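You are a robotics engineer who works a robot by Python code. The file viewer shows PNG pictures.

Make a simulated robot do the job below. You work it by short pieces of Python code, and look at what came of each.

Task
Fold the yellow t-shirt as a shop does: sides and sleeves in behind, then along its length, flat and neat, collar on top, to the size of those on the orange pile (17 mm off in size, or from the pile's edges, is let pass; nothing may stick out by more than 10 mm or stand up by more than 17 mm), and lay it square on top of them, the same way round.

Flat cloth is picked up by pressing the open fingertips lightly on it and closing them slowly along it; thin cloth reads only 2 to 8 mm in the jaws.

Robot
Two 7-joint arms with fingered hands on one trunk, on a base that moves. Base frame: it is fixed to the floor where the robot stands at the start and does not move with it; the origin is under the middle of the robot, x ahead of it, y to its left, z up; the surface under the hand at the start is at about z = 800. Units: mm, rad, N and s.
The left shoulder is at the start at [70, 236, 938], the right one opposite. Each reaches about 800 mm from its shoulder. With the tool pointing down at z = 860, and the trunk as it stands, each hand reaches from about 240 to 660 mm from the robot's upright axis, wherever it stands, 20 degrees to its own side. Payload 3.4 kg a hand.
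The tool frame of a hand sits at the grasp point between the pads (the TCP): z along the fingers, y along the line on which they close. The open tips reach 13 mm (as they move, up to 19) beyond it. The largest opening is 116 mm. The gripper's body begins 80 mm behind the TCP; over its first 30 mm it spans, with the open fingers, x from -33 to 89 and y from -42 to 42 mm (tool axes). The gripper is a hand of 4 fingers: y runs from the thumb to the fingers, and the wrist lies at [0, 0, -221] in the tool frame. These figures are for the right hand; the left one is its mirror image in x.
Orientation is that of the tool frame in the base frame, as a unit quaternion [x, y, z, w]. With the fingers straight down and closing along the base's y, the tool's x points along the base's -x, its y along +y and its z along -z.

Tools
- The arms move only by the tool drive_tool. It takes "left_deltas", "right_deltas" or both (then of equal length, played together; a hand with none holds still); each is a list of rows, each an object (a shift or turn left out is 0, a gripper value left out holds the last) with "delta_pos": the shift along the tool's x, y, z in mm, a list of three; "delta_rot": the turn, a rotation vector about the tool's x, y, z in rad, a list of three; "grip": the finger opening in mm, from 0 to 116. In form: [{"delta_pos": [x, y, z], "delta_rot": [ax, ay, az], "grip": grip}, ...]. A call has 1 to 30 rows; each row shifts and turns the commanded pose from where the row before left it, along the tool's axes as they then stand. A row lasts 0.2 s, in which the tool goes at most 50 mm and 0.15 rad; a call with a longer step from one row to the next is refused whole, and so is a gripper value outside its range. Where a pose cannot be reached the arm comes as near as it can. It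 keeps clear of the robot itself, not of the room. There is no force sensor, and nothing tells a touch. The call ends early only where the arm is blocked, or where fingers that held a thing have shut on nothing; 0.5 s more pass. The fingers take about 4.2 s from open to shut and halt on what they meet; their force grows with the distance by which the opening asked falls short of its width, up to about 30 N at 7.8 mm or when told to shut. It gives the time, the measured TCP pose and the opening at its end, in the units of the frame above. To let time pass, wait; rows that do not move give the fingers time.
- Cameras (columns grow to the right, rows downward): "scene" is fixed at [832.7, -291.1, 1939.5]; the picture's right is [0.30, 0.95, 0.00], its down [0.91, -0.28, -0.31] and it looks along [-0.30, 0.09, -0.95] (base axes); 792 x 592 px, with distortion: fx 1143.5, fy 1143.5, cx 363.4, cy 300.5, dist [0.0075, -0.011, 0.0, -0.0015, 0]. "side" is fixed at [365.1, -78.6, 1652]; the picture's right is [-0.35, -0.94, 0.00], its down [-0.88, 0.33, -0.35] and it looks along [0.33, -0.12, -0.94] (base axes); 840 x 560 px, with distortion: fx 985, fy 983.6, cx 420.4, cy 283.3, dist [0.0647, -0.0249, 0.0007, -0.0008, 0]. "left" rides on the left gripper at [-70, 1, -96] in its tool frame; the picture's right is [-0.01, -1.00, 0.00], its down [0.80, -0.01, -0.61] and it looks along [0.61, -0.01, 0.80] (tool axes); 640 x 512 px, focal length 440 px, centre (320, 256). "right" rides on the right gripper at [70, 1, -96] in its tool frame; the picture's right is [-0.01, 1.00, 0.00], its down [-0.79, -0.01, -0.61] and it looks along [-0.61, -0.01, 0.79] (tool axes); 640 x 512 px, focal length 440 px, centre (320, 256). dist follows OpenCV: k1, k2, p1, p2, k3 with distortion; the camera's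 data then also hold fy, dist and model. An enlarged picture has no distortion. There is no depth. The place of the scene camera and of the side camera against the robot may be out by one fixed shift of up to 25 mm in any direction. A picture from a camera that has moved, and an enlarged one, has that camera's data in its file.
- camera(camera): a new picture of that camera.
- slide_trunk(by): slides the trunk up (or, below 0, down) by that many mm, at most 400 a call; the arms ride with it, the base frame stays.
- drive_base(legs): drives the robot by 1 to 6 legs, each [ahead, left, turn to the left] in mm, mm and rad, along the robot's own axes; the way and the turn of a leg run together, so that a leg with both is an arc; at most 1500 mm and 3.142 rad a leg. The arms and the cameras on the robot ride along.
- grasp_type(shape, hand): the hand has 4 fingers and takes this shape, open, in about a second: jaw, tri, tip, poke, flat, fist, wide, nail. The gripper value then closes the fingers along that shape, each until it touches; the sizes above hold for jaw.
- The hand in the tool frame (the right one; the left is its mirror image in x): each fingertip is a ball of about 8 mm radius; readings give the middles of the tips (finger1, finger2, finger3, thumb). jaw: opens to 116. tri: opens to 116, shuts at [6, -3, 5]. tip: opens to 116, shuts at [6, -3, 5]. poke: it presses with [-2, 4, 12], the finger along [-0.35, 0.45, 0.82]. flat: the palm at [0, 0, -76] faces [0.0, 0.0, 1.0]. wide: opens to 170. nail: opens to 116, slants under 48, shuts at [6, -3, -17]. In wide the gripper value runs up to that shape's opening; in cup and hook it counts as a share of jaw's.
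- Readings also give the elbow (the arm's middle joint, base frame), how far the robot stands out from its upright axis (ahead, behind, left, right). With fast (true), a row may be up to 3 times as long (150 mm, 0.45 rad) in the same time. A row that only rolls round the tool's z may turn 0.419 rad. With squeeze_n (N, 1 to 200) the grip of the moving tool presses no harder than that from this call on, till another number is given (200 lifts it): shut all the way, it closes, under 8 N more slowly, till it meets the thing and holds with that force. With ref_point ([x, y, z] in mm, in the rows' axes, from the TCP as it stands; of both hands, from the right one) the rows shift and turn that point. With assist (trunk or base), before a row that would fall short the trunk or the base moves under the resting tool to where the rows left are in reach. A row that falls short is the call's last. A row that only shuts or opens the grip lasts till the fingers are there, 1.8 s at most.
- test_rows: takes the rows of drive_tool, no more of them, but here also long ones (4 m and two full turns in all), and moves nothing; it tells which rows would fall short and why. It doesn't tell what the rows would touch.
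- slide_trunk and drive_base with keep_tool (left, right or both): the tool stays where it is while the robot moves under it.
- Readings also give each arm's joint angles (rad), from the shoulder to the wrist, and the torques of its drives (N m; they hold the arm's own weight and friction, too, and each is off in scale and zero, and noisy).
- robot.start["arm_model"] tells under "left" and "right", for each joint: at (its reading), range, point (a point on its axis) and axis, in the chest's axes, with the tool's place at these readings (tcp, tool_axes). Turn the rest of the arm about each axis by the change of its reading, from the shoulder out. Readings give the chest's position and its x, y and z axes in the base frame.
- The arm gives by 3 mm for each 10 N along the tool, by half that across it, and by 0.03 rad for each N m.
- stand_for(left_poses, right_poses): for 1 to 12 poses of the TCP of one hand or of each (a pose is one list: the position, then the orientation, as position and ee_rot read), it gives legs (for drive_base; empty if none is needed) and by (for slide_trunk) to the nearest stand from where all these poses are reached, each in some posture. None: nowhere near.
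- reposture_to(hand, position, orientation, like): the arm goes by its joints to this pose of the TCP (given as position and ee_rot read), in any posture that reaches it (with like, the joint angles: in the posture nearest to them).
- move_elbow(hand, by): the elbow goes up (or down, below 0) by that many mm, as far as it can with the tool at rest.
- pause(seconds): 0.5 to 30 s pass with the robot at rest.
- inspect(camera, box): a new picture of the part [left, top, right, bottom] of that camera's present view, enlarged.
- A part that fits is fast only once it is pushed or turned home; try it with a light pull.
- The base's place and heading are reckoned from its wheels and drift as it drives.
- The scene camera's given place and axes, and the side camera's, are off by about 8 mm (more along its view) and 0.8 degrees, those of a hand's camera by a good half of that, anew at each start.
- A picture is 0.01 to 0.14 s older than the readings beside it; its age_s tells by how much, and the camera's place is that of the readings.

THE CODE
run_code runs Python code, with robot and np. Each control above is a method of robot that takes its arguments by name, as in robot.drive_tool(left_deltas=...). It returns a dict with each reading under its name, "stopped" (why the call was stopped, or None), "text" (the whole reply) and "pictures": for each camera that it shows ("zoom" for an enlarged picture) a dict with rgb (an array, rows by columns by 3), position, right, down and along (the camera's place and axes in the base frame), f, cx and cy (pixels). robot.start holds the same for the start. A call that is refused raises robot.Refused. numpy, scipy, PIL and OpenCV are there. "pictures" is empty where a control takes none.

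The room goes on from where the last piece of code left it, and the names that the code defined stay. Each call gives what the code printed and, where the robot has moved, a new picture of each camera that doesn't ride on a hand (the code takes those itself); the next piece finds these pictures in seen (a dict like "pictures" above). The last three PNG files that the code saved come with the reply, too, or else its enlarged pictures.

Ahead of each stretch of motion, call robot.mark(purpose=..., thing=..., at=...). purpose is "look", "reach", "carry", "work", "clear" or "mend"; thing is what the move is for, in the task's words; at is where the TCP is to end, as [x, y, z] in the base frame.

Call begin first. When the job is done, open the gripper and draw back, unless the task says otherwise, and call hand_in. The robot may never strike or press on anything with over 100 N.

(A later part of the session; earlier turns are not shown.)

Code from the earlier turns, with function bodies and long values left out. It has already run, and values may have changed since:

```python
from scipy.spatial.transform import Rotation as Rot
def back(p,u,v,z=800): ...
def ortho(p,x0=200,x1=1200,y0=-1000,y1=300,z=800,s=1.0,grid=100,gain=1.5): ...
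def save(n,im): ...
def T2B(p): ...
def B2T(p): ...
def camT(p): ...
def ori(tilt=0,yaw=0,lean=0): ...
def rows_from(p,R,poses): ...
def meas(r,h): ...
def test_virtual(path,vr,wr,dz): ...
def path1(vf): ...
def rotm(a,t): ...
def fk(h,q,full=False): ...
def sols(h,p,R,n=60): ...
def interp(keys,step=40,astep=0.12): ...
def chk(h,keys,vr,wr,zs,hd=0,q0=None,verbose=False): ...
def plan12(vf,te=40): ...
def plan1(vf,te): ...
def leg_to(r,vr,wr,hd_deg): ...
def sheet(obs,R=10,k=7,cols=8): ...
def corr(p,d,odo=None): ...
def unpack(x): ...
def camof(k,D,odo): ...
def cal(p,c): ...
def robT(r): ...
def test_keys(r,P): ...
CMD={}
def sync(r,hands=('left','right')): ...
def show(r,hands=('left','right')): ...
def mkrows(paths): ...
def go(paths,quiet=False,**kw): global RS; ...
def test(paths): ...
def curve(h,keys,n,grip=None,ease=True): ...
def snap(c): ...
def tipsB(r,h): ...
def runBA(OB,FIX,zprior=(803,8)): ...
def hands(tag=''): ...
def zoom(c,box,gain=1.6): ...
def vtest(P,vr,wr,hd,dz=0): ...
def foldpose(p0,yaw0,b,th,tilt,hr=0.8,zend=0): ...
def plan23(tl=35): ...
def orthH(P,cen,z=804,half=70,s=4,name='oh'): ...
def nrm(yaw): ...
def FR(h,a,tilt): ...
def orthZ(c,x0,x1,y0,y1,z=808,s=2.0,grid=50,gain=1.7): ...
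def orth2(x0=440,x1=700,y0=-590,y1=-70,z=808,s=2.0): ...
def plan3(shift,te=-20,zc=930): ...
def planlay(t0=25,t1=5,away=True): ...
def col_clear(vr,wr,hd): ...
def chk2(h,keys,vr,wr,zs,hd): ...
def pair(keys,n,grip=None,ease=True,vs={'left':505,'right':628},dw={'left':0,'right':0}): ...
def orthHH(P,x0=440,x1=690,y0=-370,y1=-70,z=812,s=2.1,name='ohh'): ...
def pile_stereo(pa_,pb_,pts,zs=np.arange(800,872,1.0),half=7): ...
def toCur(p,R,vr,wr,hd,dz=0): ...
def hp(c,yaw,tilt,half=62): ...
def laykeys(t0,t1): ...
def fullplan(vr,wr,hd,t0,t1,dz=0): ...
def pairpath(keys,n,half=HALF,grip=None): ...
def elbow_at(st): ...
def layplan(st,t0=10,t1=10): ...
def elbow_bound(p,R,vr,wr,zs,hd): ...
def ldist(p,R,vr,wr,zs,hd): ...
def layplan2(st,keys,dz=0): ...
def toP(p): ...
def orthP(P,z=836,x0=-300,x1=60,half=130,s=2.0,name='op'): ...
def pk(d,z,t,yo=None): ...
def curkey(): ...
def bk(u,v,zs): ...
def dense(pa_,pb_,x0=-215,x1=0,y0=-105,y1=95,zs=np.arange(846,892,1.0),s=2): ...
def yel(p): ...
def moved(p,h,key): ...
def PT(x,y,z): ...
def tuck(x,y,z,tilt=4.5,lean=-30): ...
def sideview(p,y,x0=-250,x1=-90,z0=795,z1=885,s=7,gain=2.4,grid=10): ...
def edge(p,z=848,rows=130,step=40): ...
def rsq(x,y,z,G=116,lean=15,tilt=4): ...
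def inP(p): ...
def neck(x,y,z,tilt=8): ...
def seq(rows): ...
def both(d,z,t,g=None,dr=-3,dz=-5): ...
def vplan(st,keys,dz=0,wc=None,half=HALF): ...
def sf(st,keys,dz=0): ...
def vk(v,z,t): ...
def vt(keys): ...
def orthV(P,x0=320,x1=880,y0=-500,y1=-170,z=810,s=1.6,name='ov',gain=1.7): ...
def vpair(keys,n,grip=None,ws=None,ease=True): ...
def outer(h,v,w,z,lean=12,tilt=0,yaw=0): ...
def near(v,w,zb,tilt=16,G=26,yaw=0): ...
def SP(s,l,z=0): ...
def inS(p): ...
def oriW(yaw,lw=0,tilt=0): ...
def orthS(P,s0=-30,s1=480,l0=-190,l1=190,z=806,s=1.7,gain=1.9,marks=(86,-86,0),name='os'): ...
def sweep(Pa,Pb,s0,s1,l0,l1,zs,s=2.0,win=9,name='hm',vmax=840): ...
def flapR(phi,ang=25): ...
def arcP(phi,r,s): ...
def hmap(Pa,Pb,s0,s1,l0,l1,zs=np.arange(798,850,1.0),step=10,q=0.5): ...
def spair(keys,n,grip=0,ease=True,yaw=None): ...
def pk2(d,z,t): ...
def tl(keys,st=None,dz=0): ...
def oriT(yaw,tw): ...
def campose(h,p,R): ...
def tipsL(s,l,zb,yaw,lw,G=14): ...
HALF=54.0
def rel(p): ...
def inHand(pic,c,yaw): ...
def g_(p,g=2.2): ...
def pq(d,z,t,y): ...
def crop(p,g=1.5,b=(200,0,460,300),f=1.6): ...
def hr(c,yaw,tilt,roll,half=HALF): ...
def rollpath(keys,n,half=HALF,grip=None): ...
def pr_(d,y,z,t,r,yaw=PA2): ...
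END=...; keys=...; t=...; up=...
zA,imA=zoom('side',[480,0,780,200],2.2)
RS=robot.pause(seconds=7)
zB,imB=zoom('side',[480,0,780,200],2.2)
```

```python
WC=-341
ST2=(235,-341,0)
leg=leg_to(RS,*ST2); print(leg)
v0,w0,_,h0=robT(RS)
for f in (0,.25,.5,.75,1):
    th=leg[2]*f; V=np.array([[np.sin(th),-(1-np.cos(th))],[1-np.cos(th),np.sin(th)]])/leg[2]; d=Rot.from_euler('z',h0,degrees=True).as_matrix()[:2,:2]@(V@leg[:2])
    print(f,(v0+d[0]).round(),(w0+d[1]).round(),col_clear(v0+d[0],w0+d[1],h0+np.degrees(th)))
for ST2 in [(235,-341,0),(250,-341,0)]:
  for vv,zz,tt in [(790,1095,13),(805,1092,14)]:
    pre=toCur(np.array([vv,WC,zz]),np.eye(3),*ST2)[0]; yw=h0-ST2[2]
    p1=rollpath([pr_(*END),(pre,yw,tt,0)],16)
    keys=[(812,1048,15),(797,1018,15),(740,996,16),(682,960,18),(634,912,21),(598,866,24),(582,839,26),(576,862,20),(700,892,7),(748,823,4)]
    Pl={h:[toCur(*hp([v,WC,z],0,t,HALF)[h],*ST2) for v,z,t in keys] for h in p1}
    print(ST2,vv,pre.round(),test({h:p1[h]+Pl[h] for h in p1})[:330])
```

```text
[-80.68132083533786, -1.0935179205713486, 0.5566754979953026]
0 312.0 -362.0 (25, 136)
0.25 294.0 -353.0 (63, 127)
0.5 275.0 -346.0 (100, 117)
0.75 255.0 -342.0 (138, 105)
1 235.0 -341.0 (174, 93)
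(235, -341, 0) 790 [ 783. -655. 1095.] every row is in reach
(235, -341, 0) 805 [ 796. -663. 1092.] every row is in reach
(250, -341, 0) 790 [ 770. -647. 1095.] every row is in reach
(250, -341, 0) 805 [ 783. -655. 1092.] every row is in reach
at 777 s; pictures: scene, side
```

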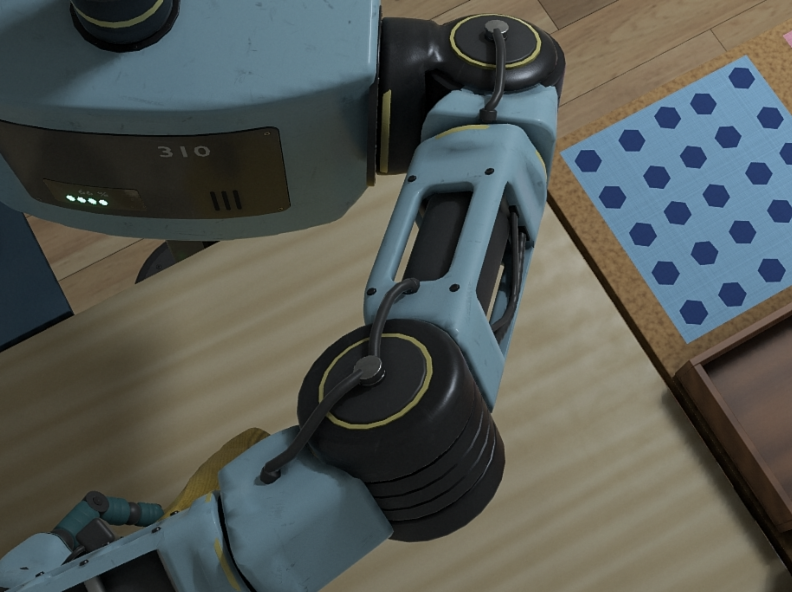

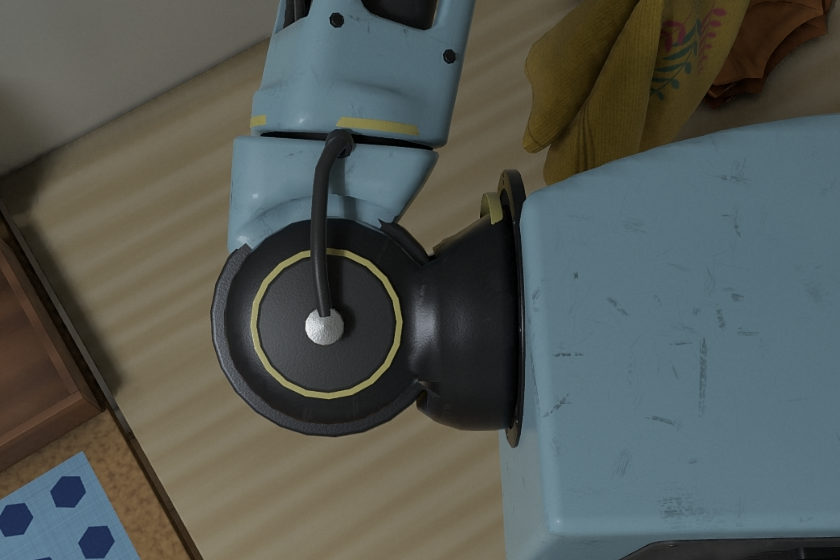

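```python
ST2=(235,-341,0)
robot.mark(purpose='mend',thing='yellow t-shirt, carry it back to the free table to close its left flap',at=T2B([582,-287,839]).tolist())
leg=leg_to(RS,235,-341,-0.9)
RS=robot.drive_base(legs=[leg]); print(RS['stopped'],robT(RS)); sync(RS)
c=(CMD['left'][0]+CMD['right'][0])/2; Rm=CMD['left'][1]@ori(0,0).T; e=Rot.from_matrix(Rm).as_euler('ZYX',degrees=True); print(c,e,np.linalg.norm(CMD['left'][0]-CMD['right'][0]))
k0=(c,e[0],-e[1],e[2])
p1=rollpath([k0,([735,-352,1085],20,7,19),([812,WC,1056],0,15,0)],16)
t=test(p1); print(t)
if 'every row' in t: go(p1)
P3=hands()
zs1,im=zoom('side',[200,0,470,200],2.2); save('zb',im)
```

```text
None (np.float64(231.74251224718796), np.float64(-340.68850584861525), 1244.5, np.float64(1.107212406061263))
[ 632.92  -354.212 1091.8  ] [46.63   2.915 38.017] 108.93658705871043
every row is in reach
left t 783.9 pos [ 812.  -287.3 1055.8] err [ 0.  -0.3 -0.2] rot [-0.    -0.004  0.001] gap 0.0
    tips [[-19.1, 10.1, 5.5], [18.6, 8.8, 4.7], [19.0, -6.6, 3.9], [-16.8, -3.3, 2.7]] q [1.96, 0.23, -2.03, 1.35, -1.35, 1.18, 1.03] tq [14.64, -0.09, 5.32, -3.1, -0.43, 0.01, -0.01]
right t 783.9 pos [ 812.2 -395.2 1056.1] err [ 0.2 -0.2  0.1] rot [-0.001  0.001  0.002] gap 0.0
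    tips [[19.2, 9.2, 6.0], [-18.7, 8.0, 6.3], [-18.3, -7.4, 3.9], [17.6, -6.6, 5.2]] q [2.09, 0.22, -2.22, 1.4, -1.18, 1.06, 1.0] tq [12.91, 1.31, 4.87, -3.24, -0.28, -0.19, 0.1]
at 785 s; pictures: scene, side, hands.png, zb.png
```

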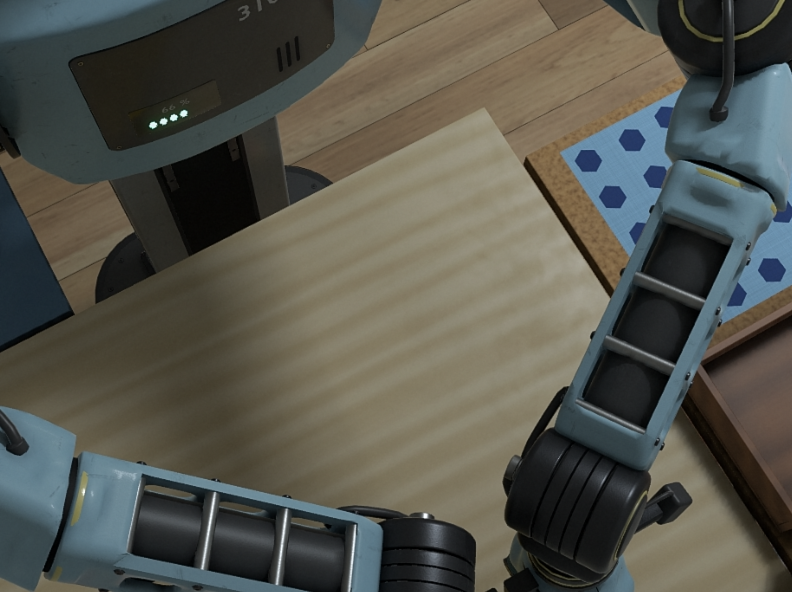

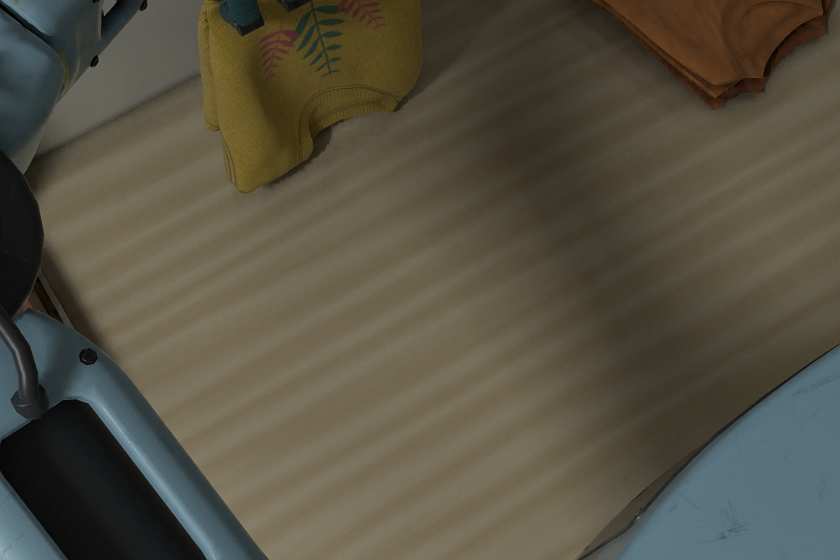

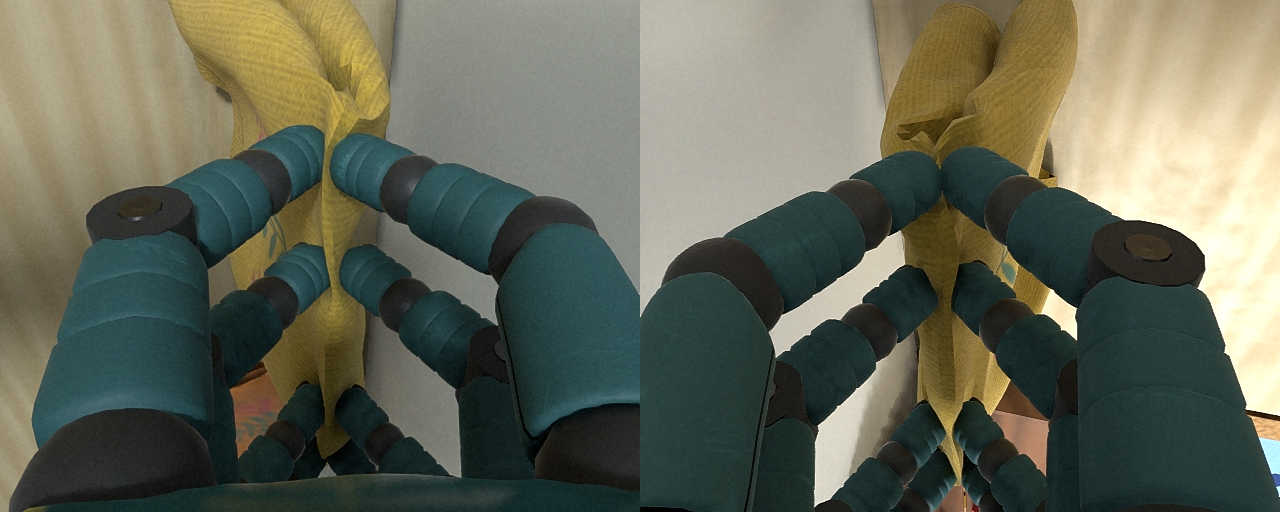

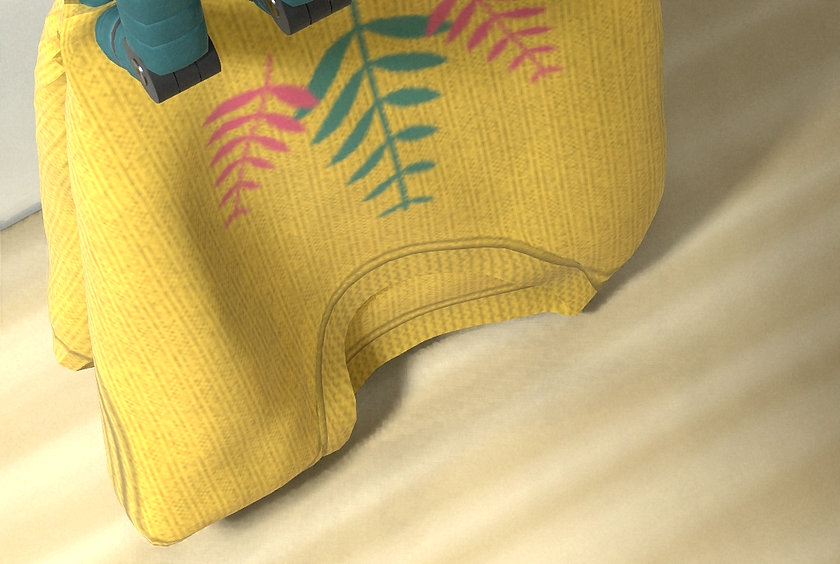

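```python
robot.mark(purpose='mend',thing='yellow t-shirt, lay it face down to close its left flap',at=T2B([578,-287,839]).tolist())
paths=pairpath([curkey(),vk(796,1041,15),vk(765,1021,15),vk(722,993,16),vk(672,955,18),vk(628,910,21),vk(595,866,24),vk(576,839,26)],21,half=HALF)
t=test(paths); print(t)
if 'every row' in t: go(paths)
P3=hands()
zs1,im=zoom('side',[180,20,540,330],2.0); save('zb',im)
```

```text
every row is in reach
left t 789.2 pos [ 575.6 -288.1  839.2] err [-0.4 -1.1  0.2] rot [-0.001  0.003  0.003] gap 0.0
    tips [[-19.1, 10.1, 5.5], [18.6, 8.8, 4.7], [19.0, -6.6, 3.9], [-16.8, -3.3, 2.7]] q [1.66, 0.11, -2.39, 2.14, -2.42, 1.15, 2.37] tq [9.82, -0.17, 3.83, 0.41, -0.51, 0.4, 0.05]
right t 789.2 pos [ 575.7 -395.4  839.5] err [-0.3 -0.4  0.5] rot [-0.002  0.005  0.003] gap 0.0
    tips [[19.2, 9.2, 6.0], [-18.7, 8.0, 6.3], [-18.3, -7.4, 3.9], [17.6, -6.6, 5.2]] q [1.65, 0.16, -2.4, 2.17, -2.44, 1.17, 2.38] tq [8.42, -0.51, 4.07, 0.71, -0.37, 0.26, 0.12]
at 789 s; pictures: scene, side, hands.png, zb.png
```

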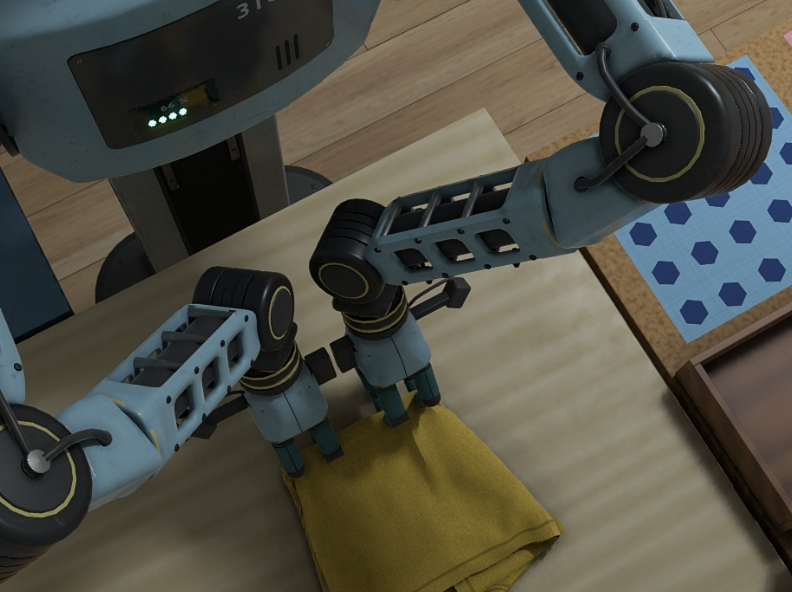

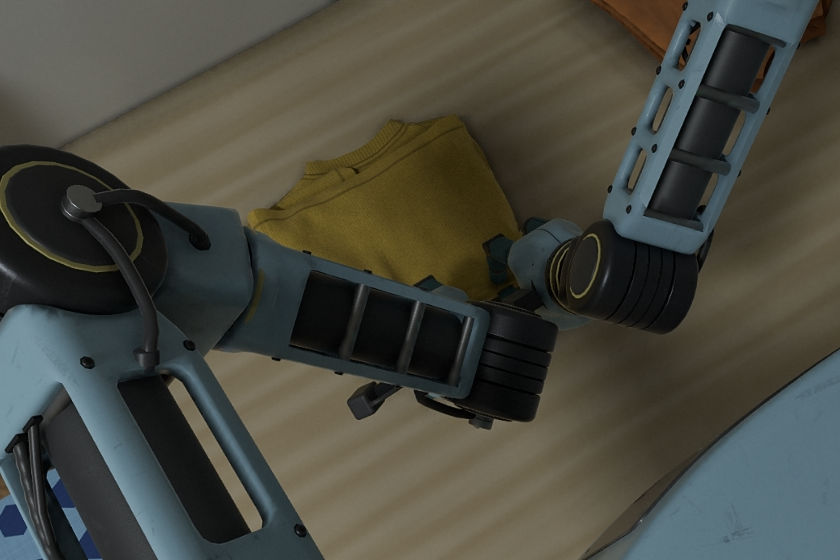

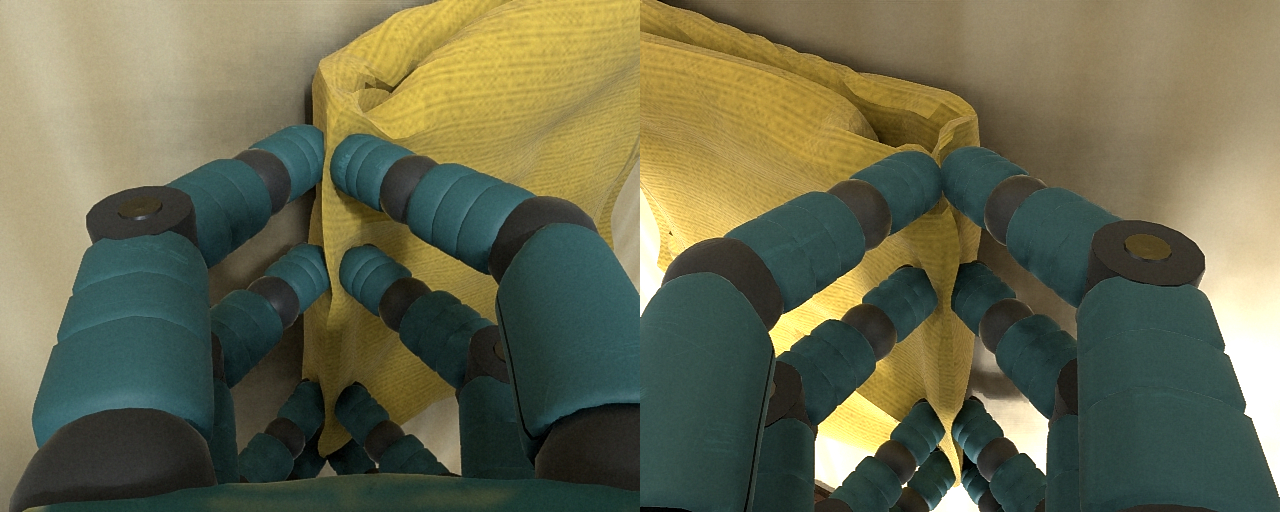

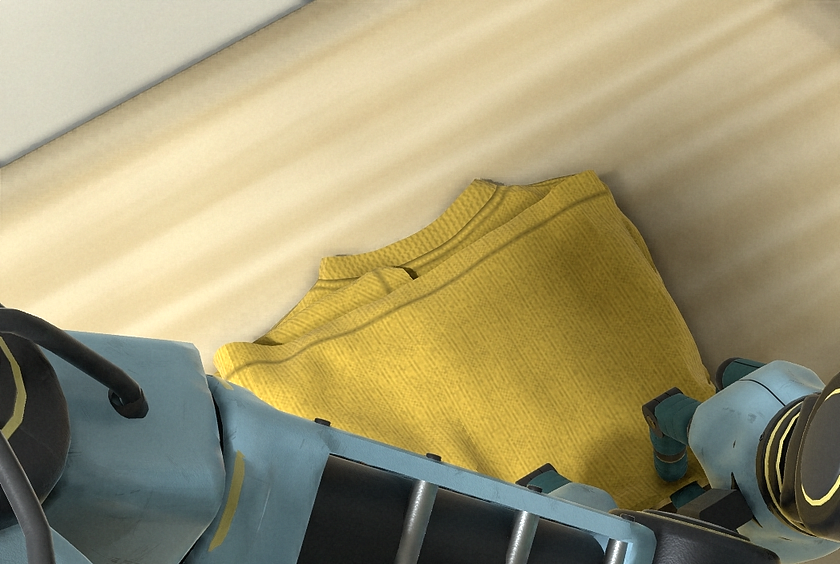

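```python
ZS,_=zoom('side',[230,90,550,330],2.0); ZC,_=zoom('scene',[260,370,580,592],2.0)
orthV([ZS,ZC],x0=540,x1=850,y0=-470,y1=-190,z=815,s=2.3,gain=2.0)
save('zc',_)
```

```text
at 789 s; pictures: ov.png, zc.png
```

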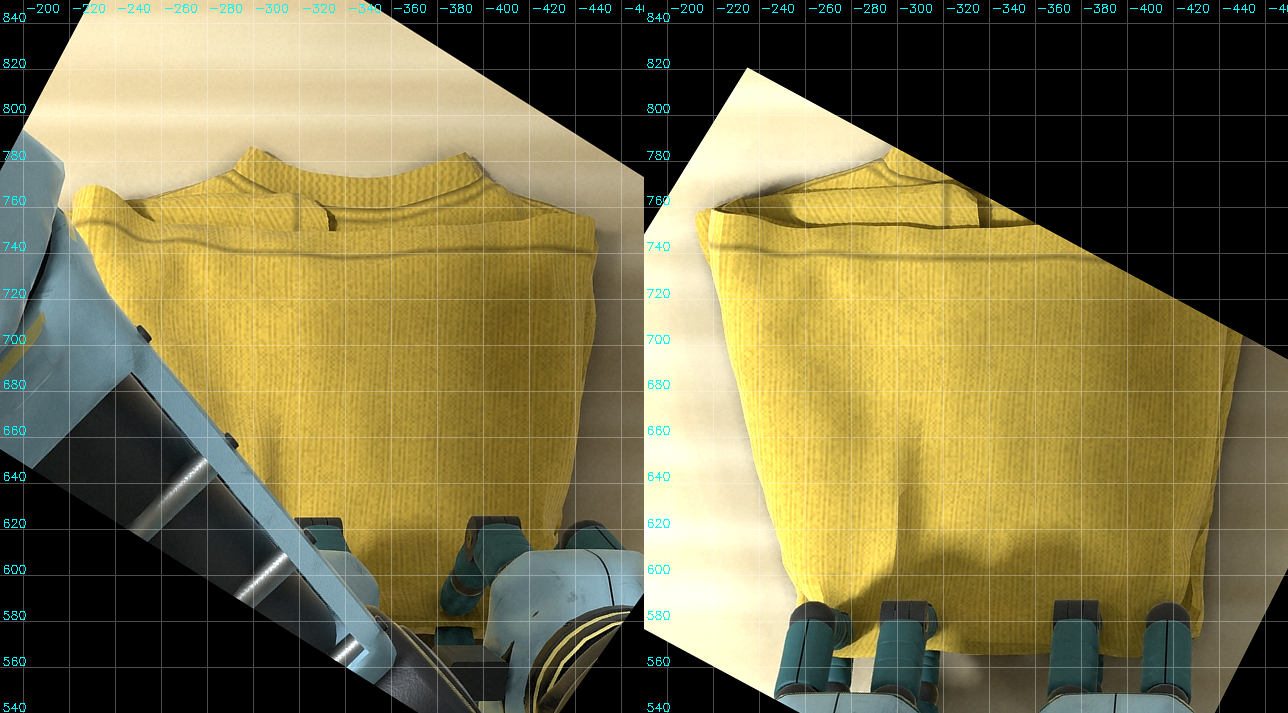

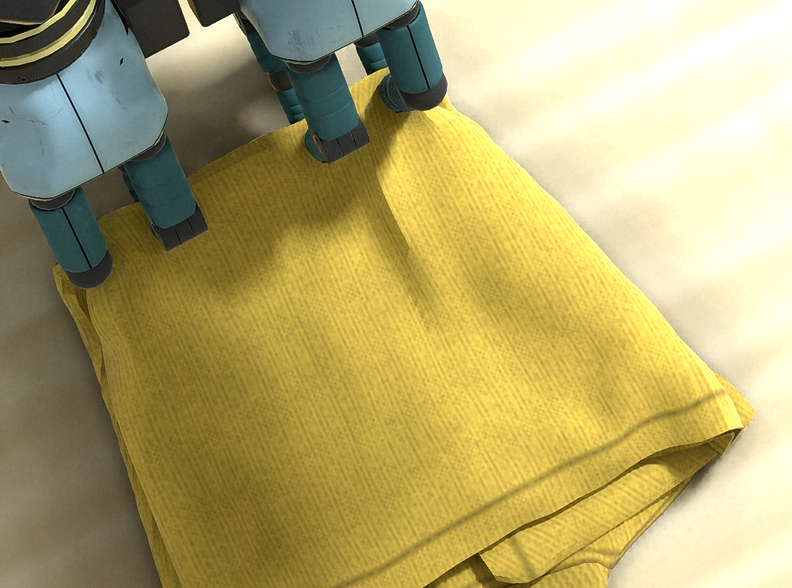

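```python
HC={'left':np.array([739,-272,0.]),'right':np.array([738,-408,0.])}
robot.mark(purpose='mend',thing='yellow t-shirt, let go of the fold and reach for the hem to open it',at=T2B(HC['left']+[0,0,825]).tolist())
rel=[(575,838.5,26,26),(574,838.5,26,26),(573,839,26,26),(571,840,25,26),(569,843,24,26),(568,850,22,26),(570,862,20,26)]
paths={h:[hp(*vk(v,z,t),HALF)[h]+(g,) for v,z,t,g in rel] for h in ('left','right')}
CM0=dict(CMD)
for h in paths: CMD[h]=paths[h][-1][:2]
for h in paths:
    paths[h]+=curve(h,[([608,CMD[h][0][1],890],ori(15,0)),(HC[h]+[-45,0,888],ori(7,0)),(HC[h]+[-3,0,858],ori(4,0))],11,24)
CMD.update(CM0)
t=test(paths); print(t)
if 'every row' in t: go(paths)
P3=hands()
L_,R_=P3['left'],P3['right']
save('oh',np.hstack([ortho(p,x0=660,x1=820,y0=-470,y1=-200,z=815,s=2.4,grid=20,gain=1.5) for p in (L_,R_)]))
```

```text
every row is in reach
left t 793.5 pos [ 736.  -272.6  857.9] err [ 0.  -0.6 -0.1] rot [0.001 0.001 0.002] gap 23.0
    tips [[-19.0, 20.7, 4.5], [19.5, 19.2, 5.2], [18.5, -19.7, 4.9], [-18.5, -20.6, 5.1]] q [1.61, 0.24, -2.16, 1.39, -1.49, 0.98, 1.13] tq [14.69, -0.47, 5.35, -1.44, -0.25, 0.04, 0.04]
right t 793.5 pos [ 734.5 -408.3  857.9] err [-0.5 -0.3 -0.1] rot [-0.004  0.002 -0.001] gap 23.4
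    tips [[19.6, 19.2, 4.6], [-19.2, 19.2, 5.1], [-19.3, -19.0, 5.6], [18.9, -19.9, 5.2]] q [1.62, 0.3, -2.17, 1.45, -1.52, 0.97, 1.16] tq [12.57, 0.22, 5.12, -0.9, -0.2, -0.19, 0.09]
at 793 s; pictures: scene, side, hands.png, oh.png
```

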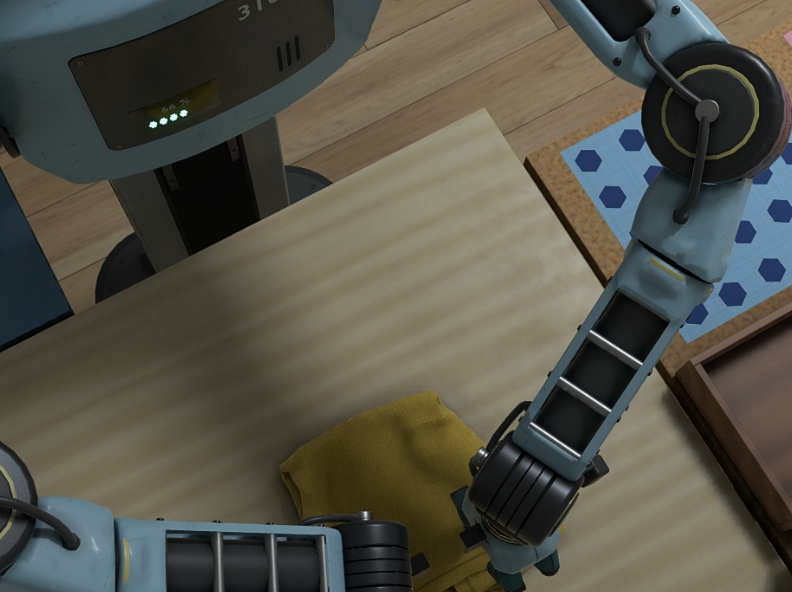

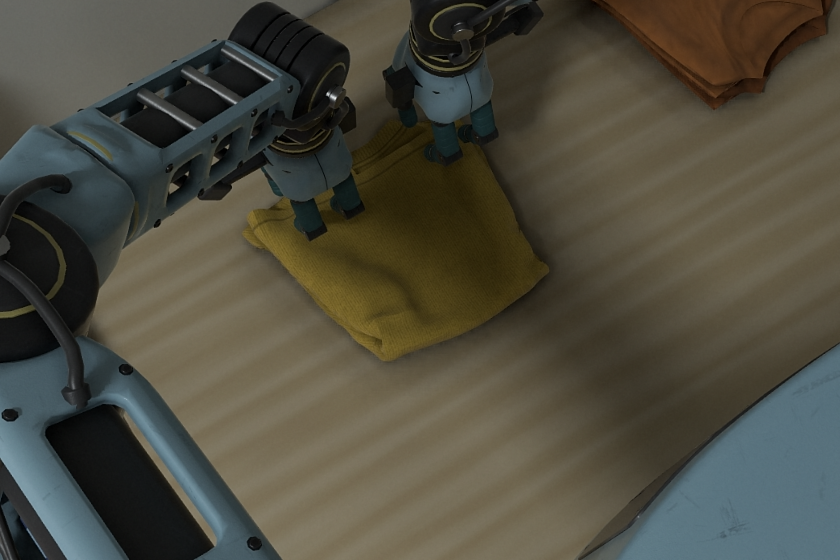

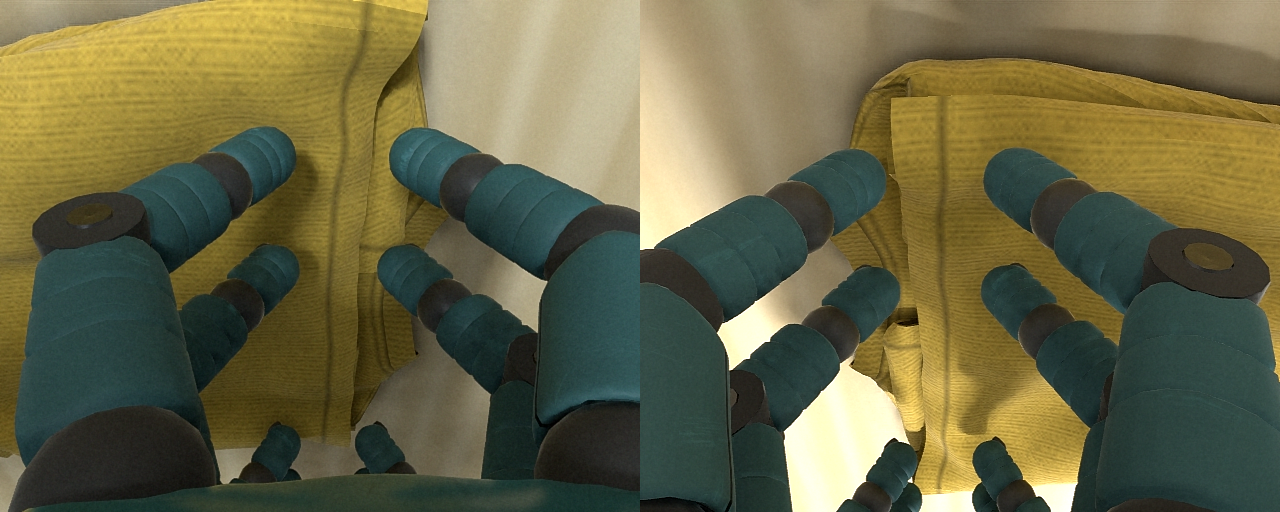

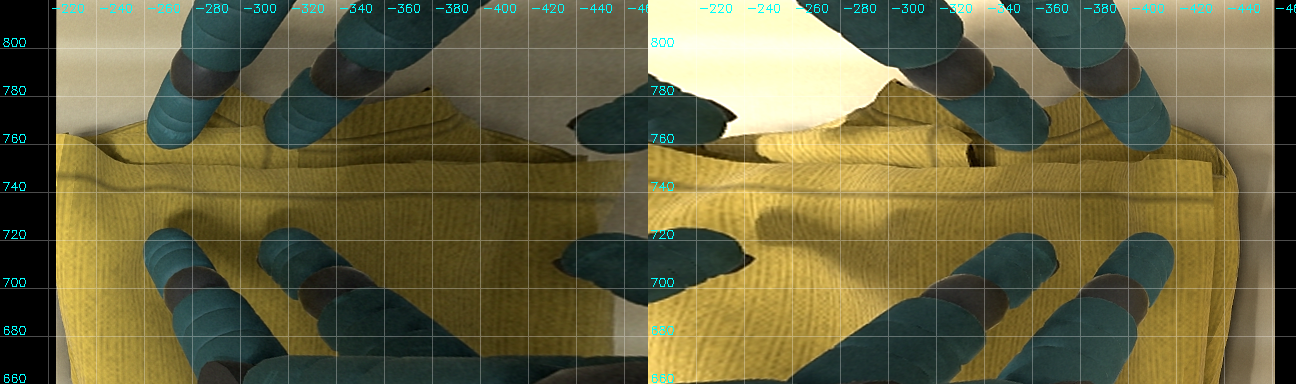

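```python
ZS,im=zoom('side',[230,110,560,370],2.0)
for pr in ((L_,R_),(L_,ZS),(R_,ZS)):
    print([(v,w,z,s) for v,w,z,s in pile_stereo(*pr,[(v,w) for v in (740,690) for w in (-245,-265,-290,-340,-390,-420)],zs=np.arange(800,845,1.0),half=8) if s>0.45])
save('z1',np.hstack([zoom('left',[300,0,480,240],1.6)[1],zoom('right',[170,40,350,280],1.8)[1]]))
```

```text
[(740, -245, 830.0, 0.69), (740, -265, 826.0, 0.79), (740, -290, 818.0, 0.83), (740, -340, 819.0, 0.81), (740, -390, 825.0, 0.83), (740, -420, 827.0, 0.82), (690, -290, 809.0, 0.53)]
[(740, -340, 816.0, 0.76), (740, -390, 823.0, 0.8)]
[(740, -340, 815.0, 0.75), (740, -390, 823.0, 0.81)]
at 793 s; pictures: z1.png
```

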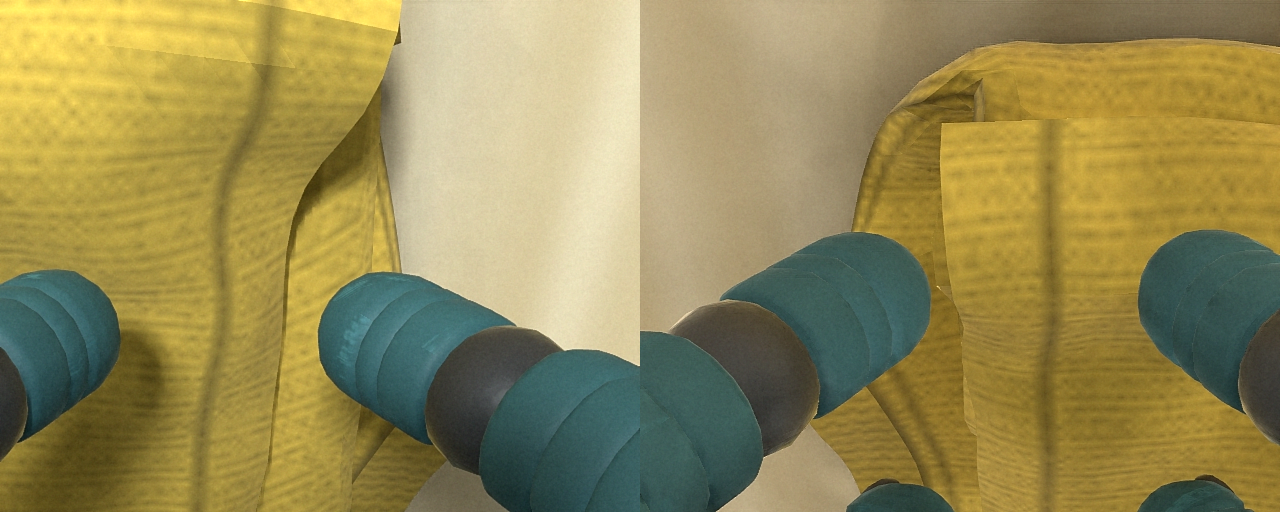

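```python
HC={'left':np.array([739,-270,0.]),'right':np.array([739,-407,0.])}
robot.mark(purpose='mend',thing='yellow t-shirt, open the length fold by the hem',at=T2B([385,-272,835]).tolist())
R4=ori(4,0)
paths={h:curve(h,[(HC[h]+[0,0,840],R4),(HC[h]+[0,0,823.5],R4)],6,24) for h in HC}
for h in HC:
    paths[h]+=[(HC[h]+[d,0,z],R4,g) for d,z,g in ((0,822.6,24),(1,822.4,0),(3,822.3,0),(5,822.2,0),(7,822.1,0),(9,822.0,0),(10,822.1,0),(10.1,822.0,0),(10,822.1,0),(9.5,826,0),(8,834,0),(4,846,0),(-2,860,0),(-10,872,0))]
t=test(paths); print(t)
if 'every row' in t: go(paths)
P3=hands()
zs1,im=zoom('side',[210,60,570,370],2.0); save('zb',im)
```

```text
every row is in reach
left t 798.0 pos [ 729.6 -270.6  872. ] err [ 0.6 -0.6  0. ] rot [ 0.001 -0.001 -0.001] gap 0.0
    tips [[-19.0, 9.3, 5.6], [19.1, 8.6, 7.0], [19.4, -6.9, 7.2], [-17.7, -5.8, 5.1]] q [1.64, 0.27, -2.15, 1.46, -1.5, 1.0, 1.16] tq [13.85, -0.68, 5.45, -1.63, -0.1, 0.17, -0.06]
right t 798.0 pos [ 729.4 -408.   872.1] err [ 0.4 -1.   0.1] rot [-0.002 -0.001 -0.001] gap 0.0
    tips [[19.4, 10.7, 6.1], [-18.7, 7.9, 4.5], [-17.8, -7.8, 6.7], [18.3, -5.2, 5.0]] q [1.67, 0.31, -2.18, 1.51, -1.5, 0.98, 1.18] tq [11.84, 0.28, 5.42, -1.52, -0.08, 0.03, 0.03]
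at 798 s; pictures: scene, side, hands.png, zb.png
```

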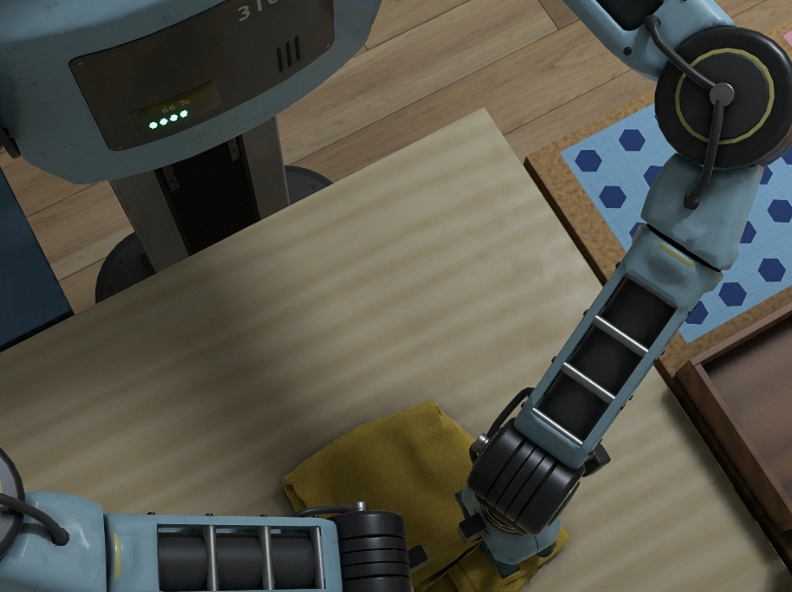

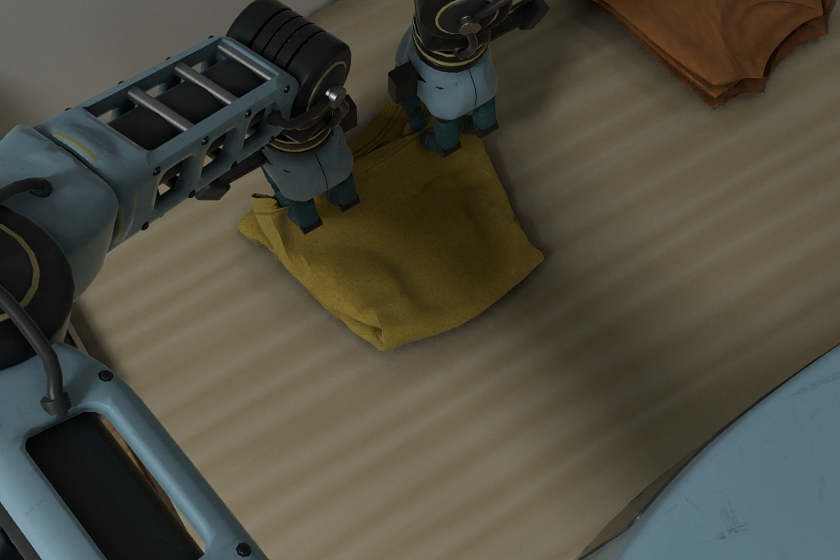

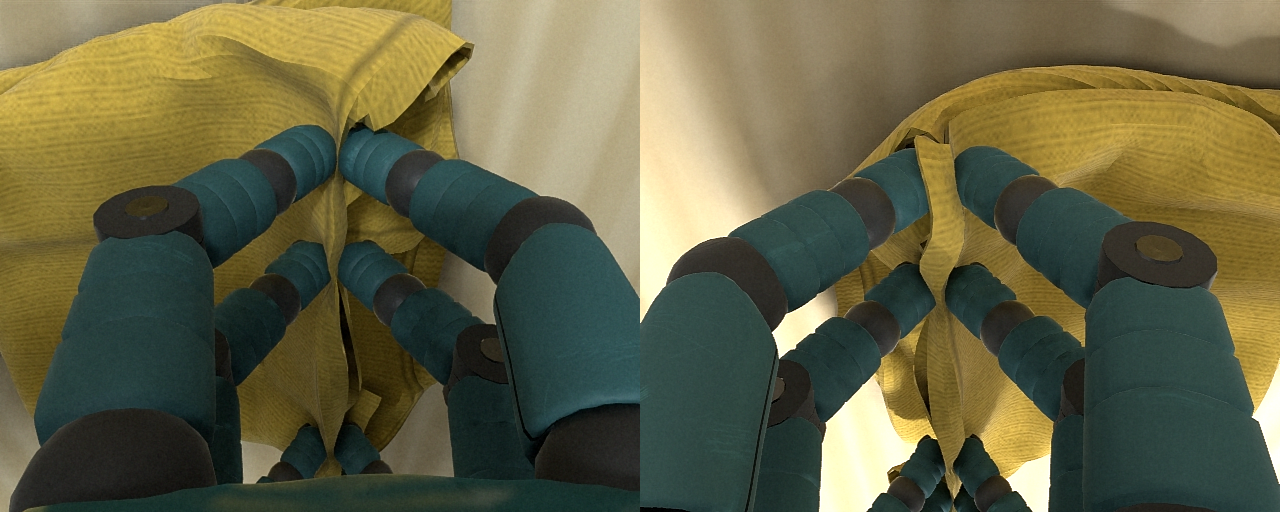

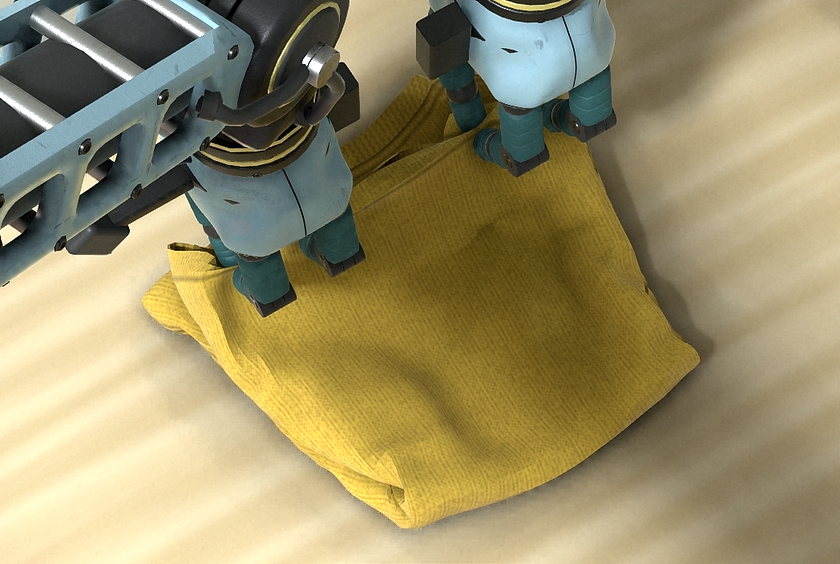

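```python
save('z1',np.hstack([zoom('left',[290,60,490,460],2.0)[1],zoom('right',[170,100,370,500],2.0)[1]]))
save('z2',zoom('side',[330,90,450,190],2.6)[1])
save('z3',zoom('scene',[400,490,590,592],2.6)[1])
```

```text
at 798 s; pictures: z1.png, z2.png, z3.png
```

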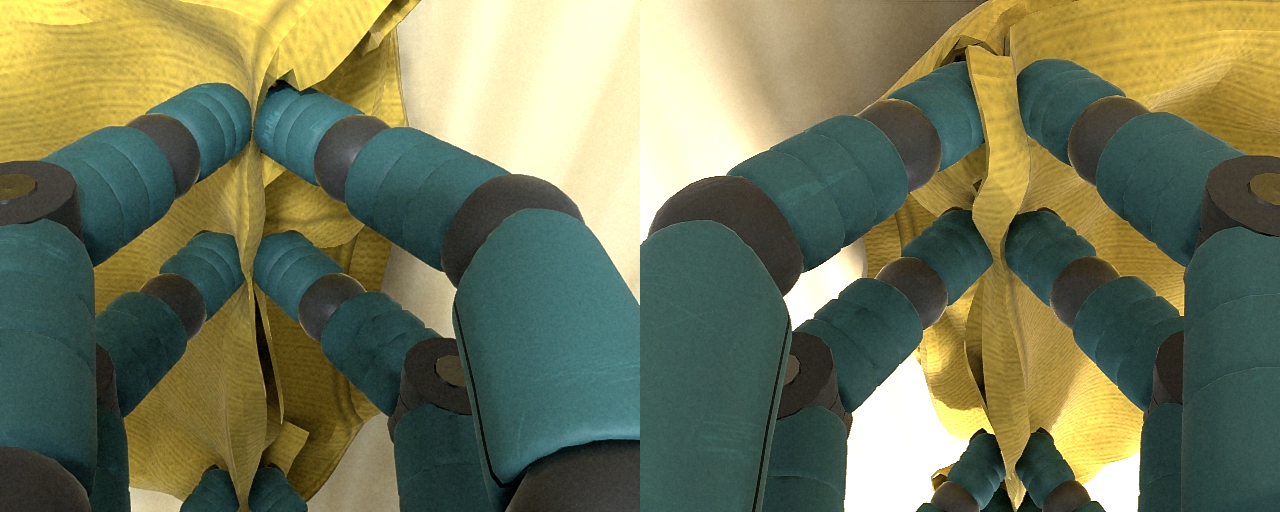

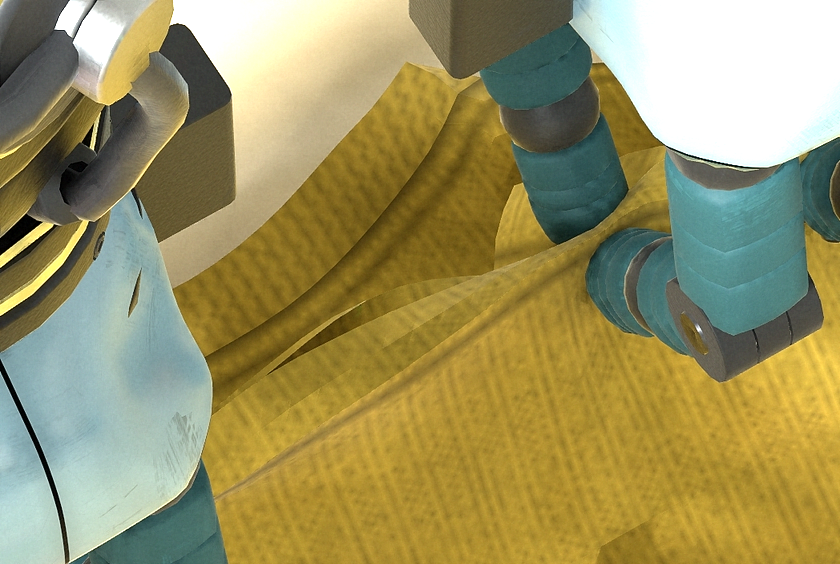

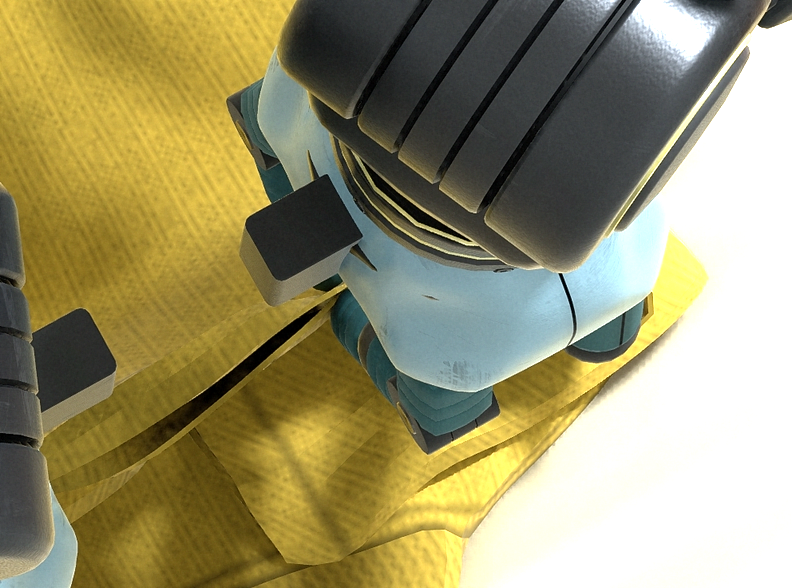

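```python
ZC,im=zoom('scene',[400,490,590,592],2.6); L_,R_=P3['left'],P3['right']
for u,v in ((290,560),(192,432),(245,410),(330,540),(465,540)):
    print((u,v),[back(ZC,u,v,z).round().tolist() for z in (810,830,850)])
save('oh',np.hstack([ortho(p,x0=690,x1=810,y0=-380,y1=-220,z=818,s=2.8,grid=20,gain=2.0) for p in (ZC,L_,R_)]))
```

```text
(290, 560) [[775.0, -330.0, 810.0], [775.0, -332.0, 830.0], [775.0, -335.0, 850.0]]
(192, 432) [[739.0, -336.0, 810.0], [739.0, -338.0, 830.0], [740.0, -340.0, 850.0]]
(245, 410) [[740.0, -322.0, 810.0], [741.0, -325.0, 830.0], [741.0, -327.0, 850.0]]
(330, 540) [[775.0, -320.0, 810.0], [775.0, -322.0, 830.0], [775.0, -325.0, 850.0]]
(465, 540) [[790.0, -292.0, 810.0], [790.0, -295.0, 830.0], [789.0, -298.0, 850.0]]
at 798 s; pictures: oh.png
```

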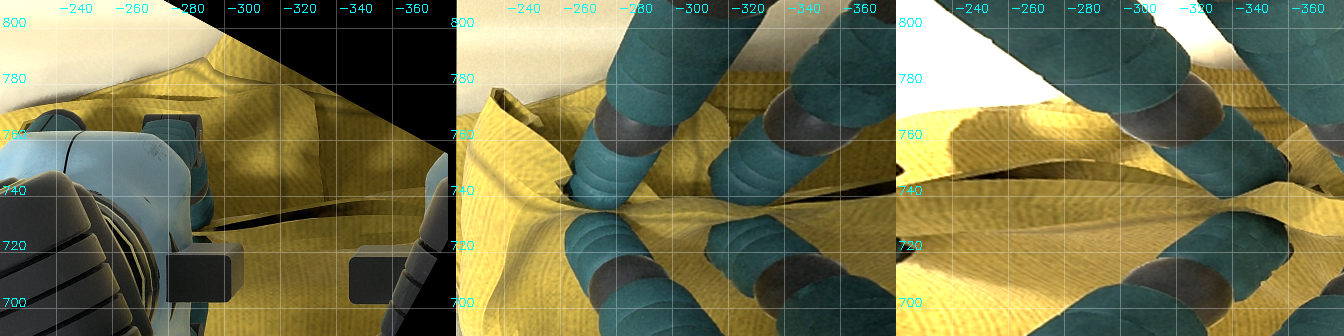

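```python
WS={'left':-271,'right':-407}
paths=vpair([(692,926,3),(655,960,2),(622,976,1)],8,ws=WS)
t=test(paths); print(t)
if 'every row' in t:
    go(paths,quiet=True)
    RS=robot.drive_base(legs=[[-82,0,0]]); print(RS['stopped'],robT(RS)); sync(RS)
    print(CMD['left'][0],CMD['right'][0])
    WS={'left':-272,'right':-408}
    paths=vpair([(492,962,0),(445,922,1),(405,874,2),(383,848,2)],14,ws=WS)
    t=test(paths); print(t)
    if 'every row' in t: go(paths)
    P3=hands(); orthV([snap('side'),snap('scene')],x0=300,x1=830,y0=-500,y1=-170,s=1.7)
```

```text
every row is in reach
None (np.float64(155.35608519095328), np.float64(-342.25175937333216), 1244.6, np.float64(0.8780292880089334))
[ 539.179 -272.722  975.6  ] [ 539.549 -409.029  975.5  ]
every row is in reach
left t 806.3 pos [ 382.1 -272.3  848.8] err [-0.9 -0.3  0.8] rot [-0.002  0.002  0.001] gap 0.0
    tips [[-19.0, 9.3, 5.6], [19.1, 8.6, 7.0], [19.4, -6.9, 7.2], [-17.7, -5.8, 5.1]] q [1.66, 0.24, -2.33, 2.3, -2.08, 1.0, 2.18] tq [9.22, 0.08, 3.73, 1.36, -0.06, 0.04, -0.05]
right t 806.3 pos [ 382.  -408.6  848. ] err [-1.  -0.6  0. ] rot [0.002 0.003 0.001] gap 0.0
    tips [[19.4, 10.7, 6.1], [-18.7, 7.9, 4.5], [-17.8, -7.8, 6.7], [18.3, -5.2, 5.0]] q [1.66, 0.27, -2.34, 2.32, -2.11, 1.01, 2.21] tq [7.75, 0.37, 4.07, 1.34, -0.04, -0.11, 0.03]
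at 807 s; pictures: scene, side, hands.png, ov.png
```

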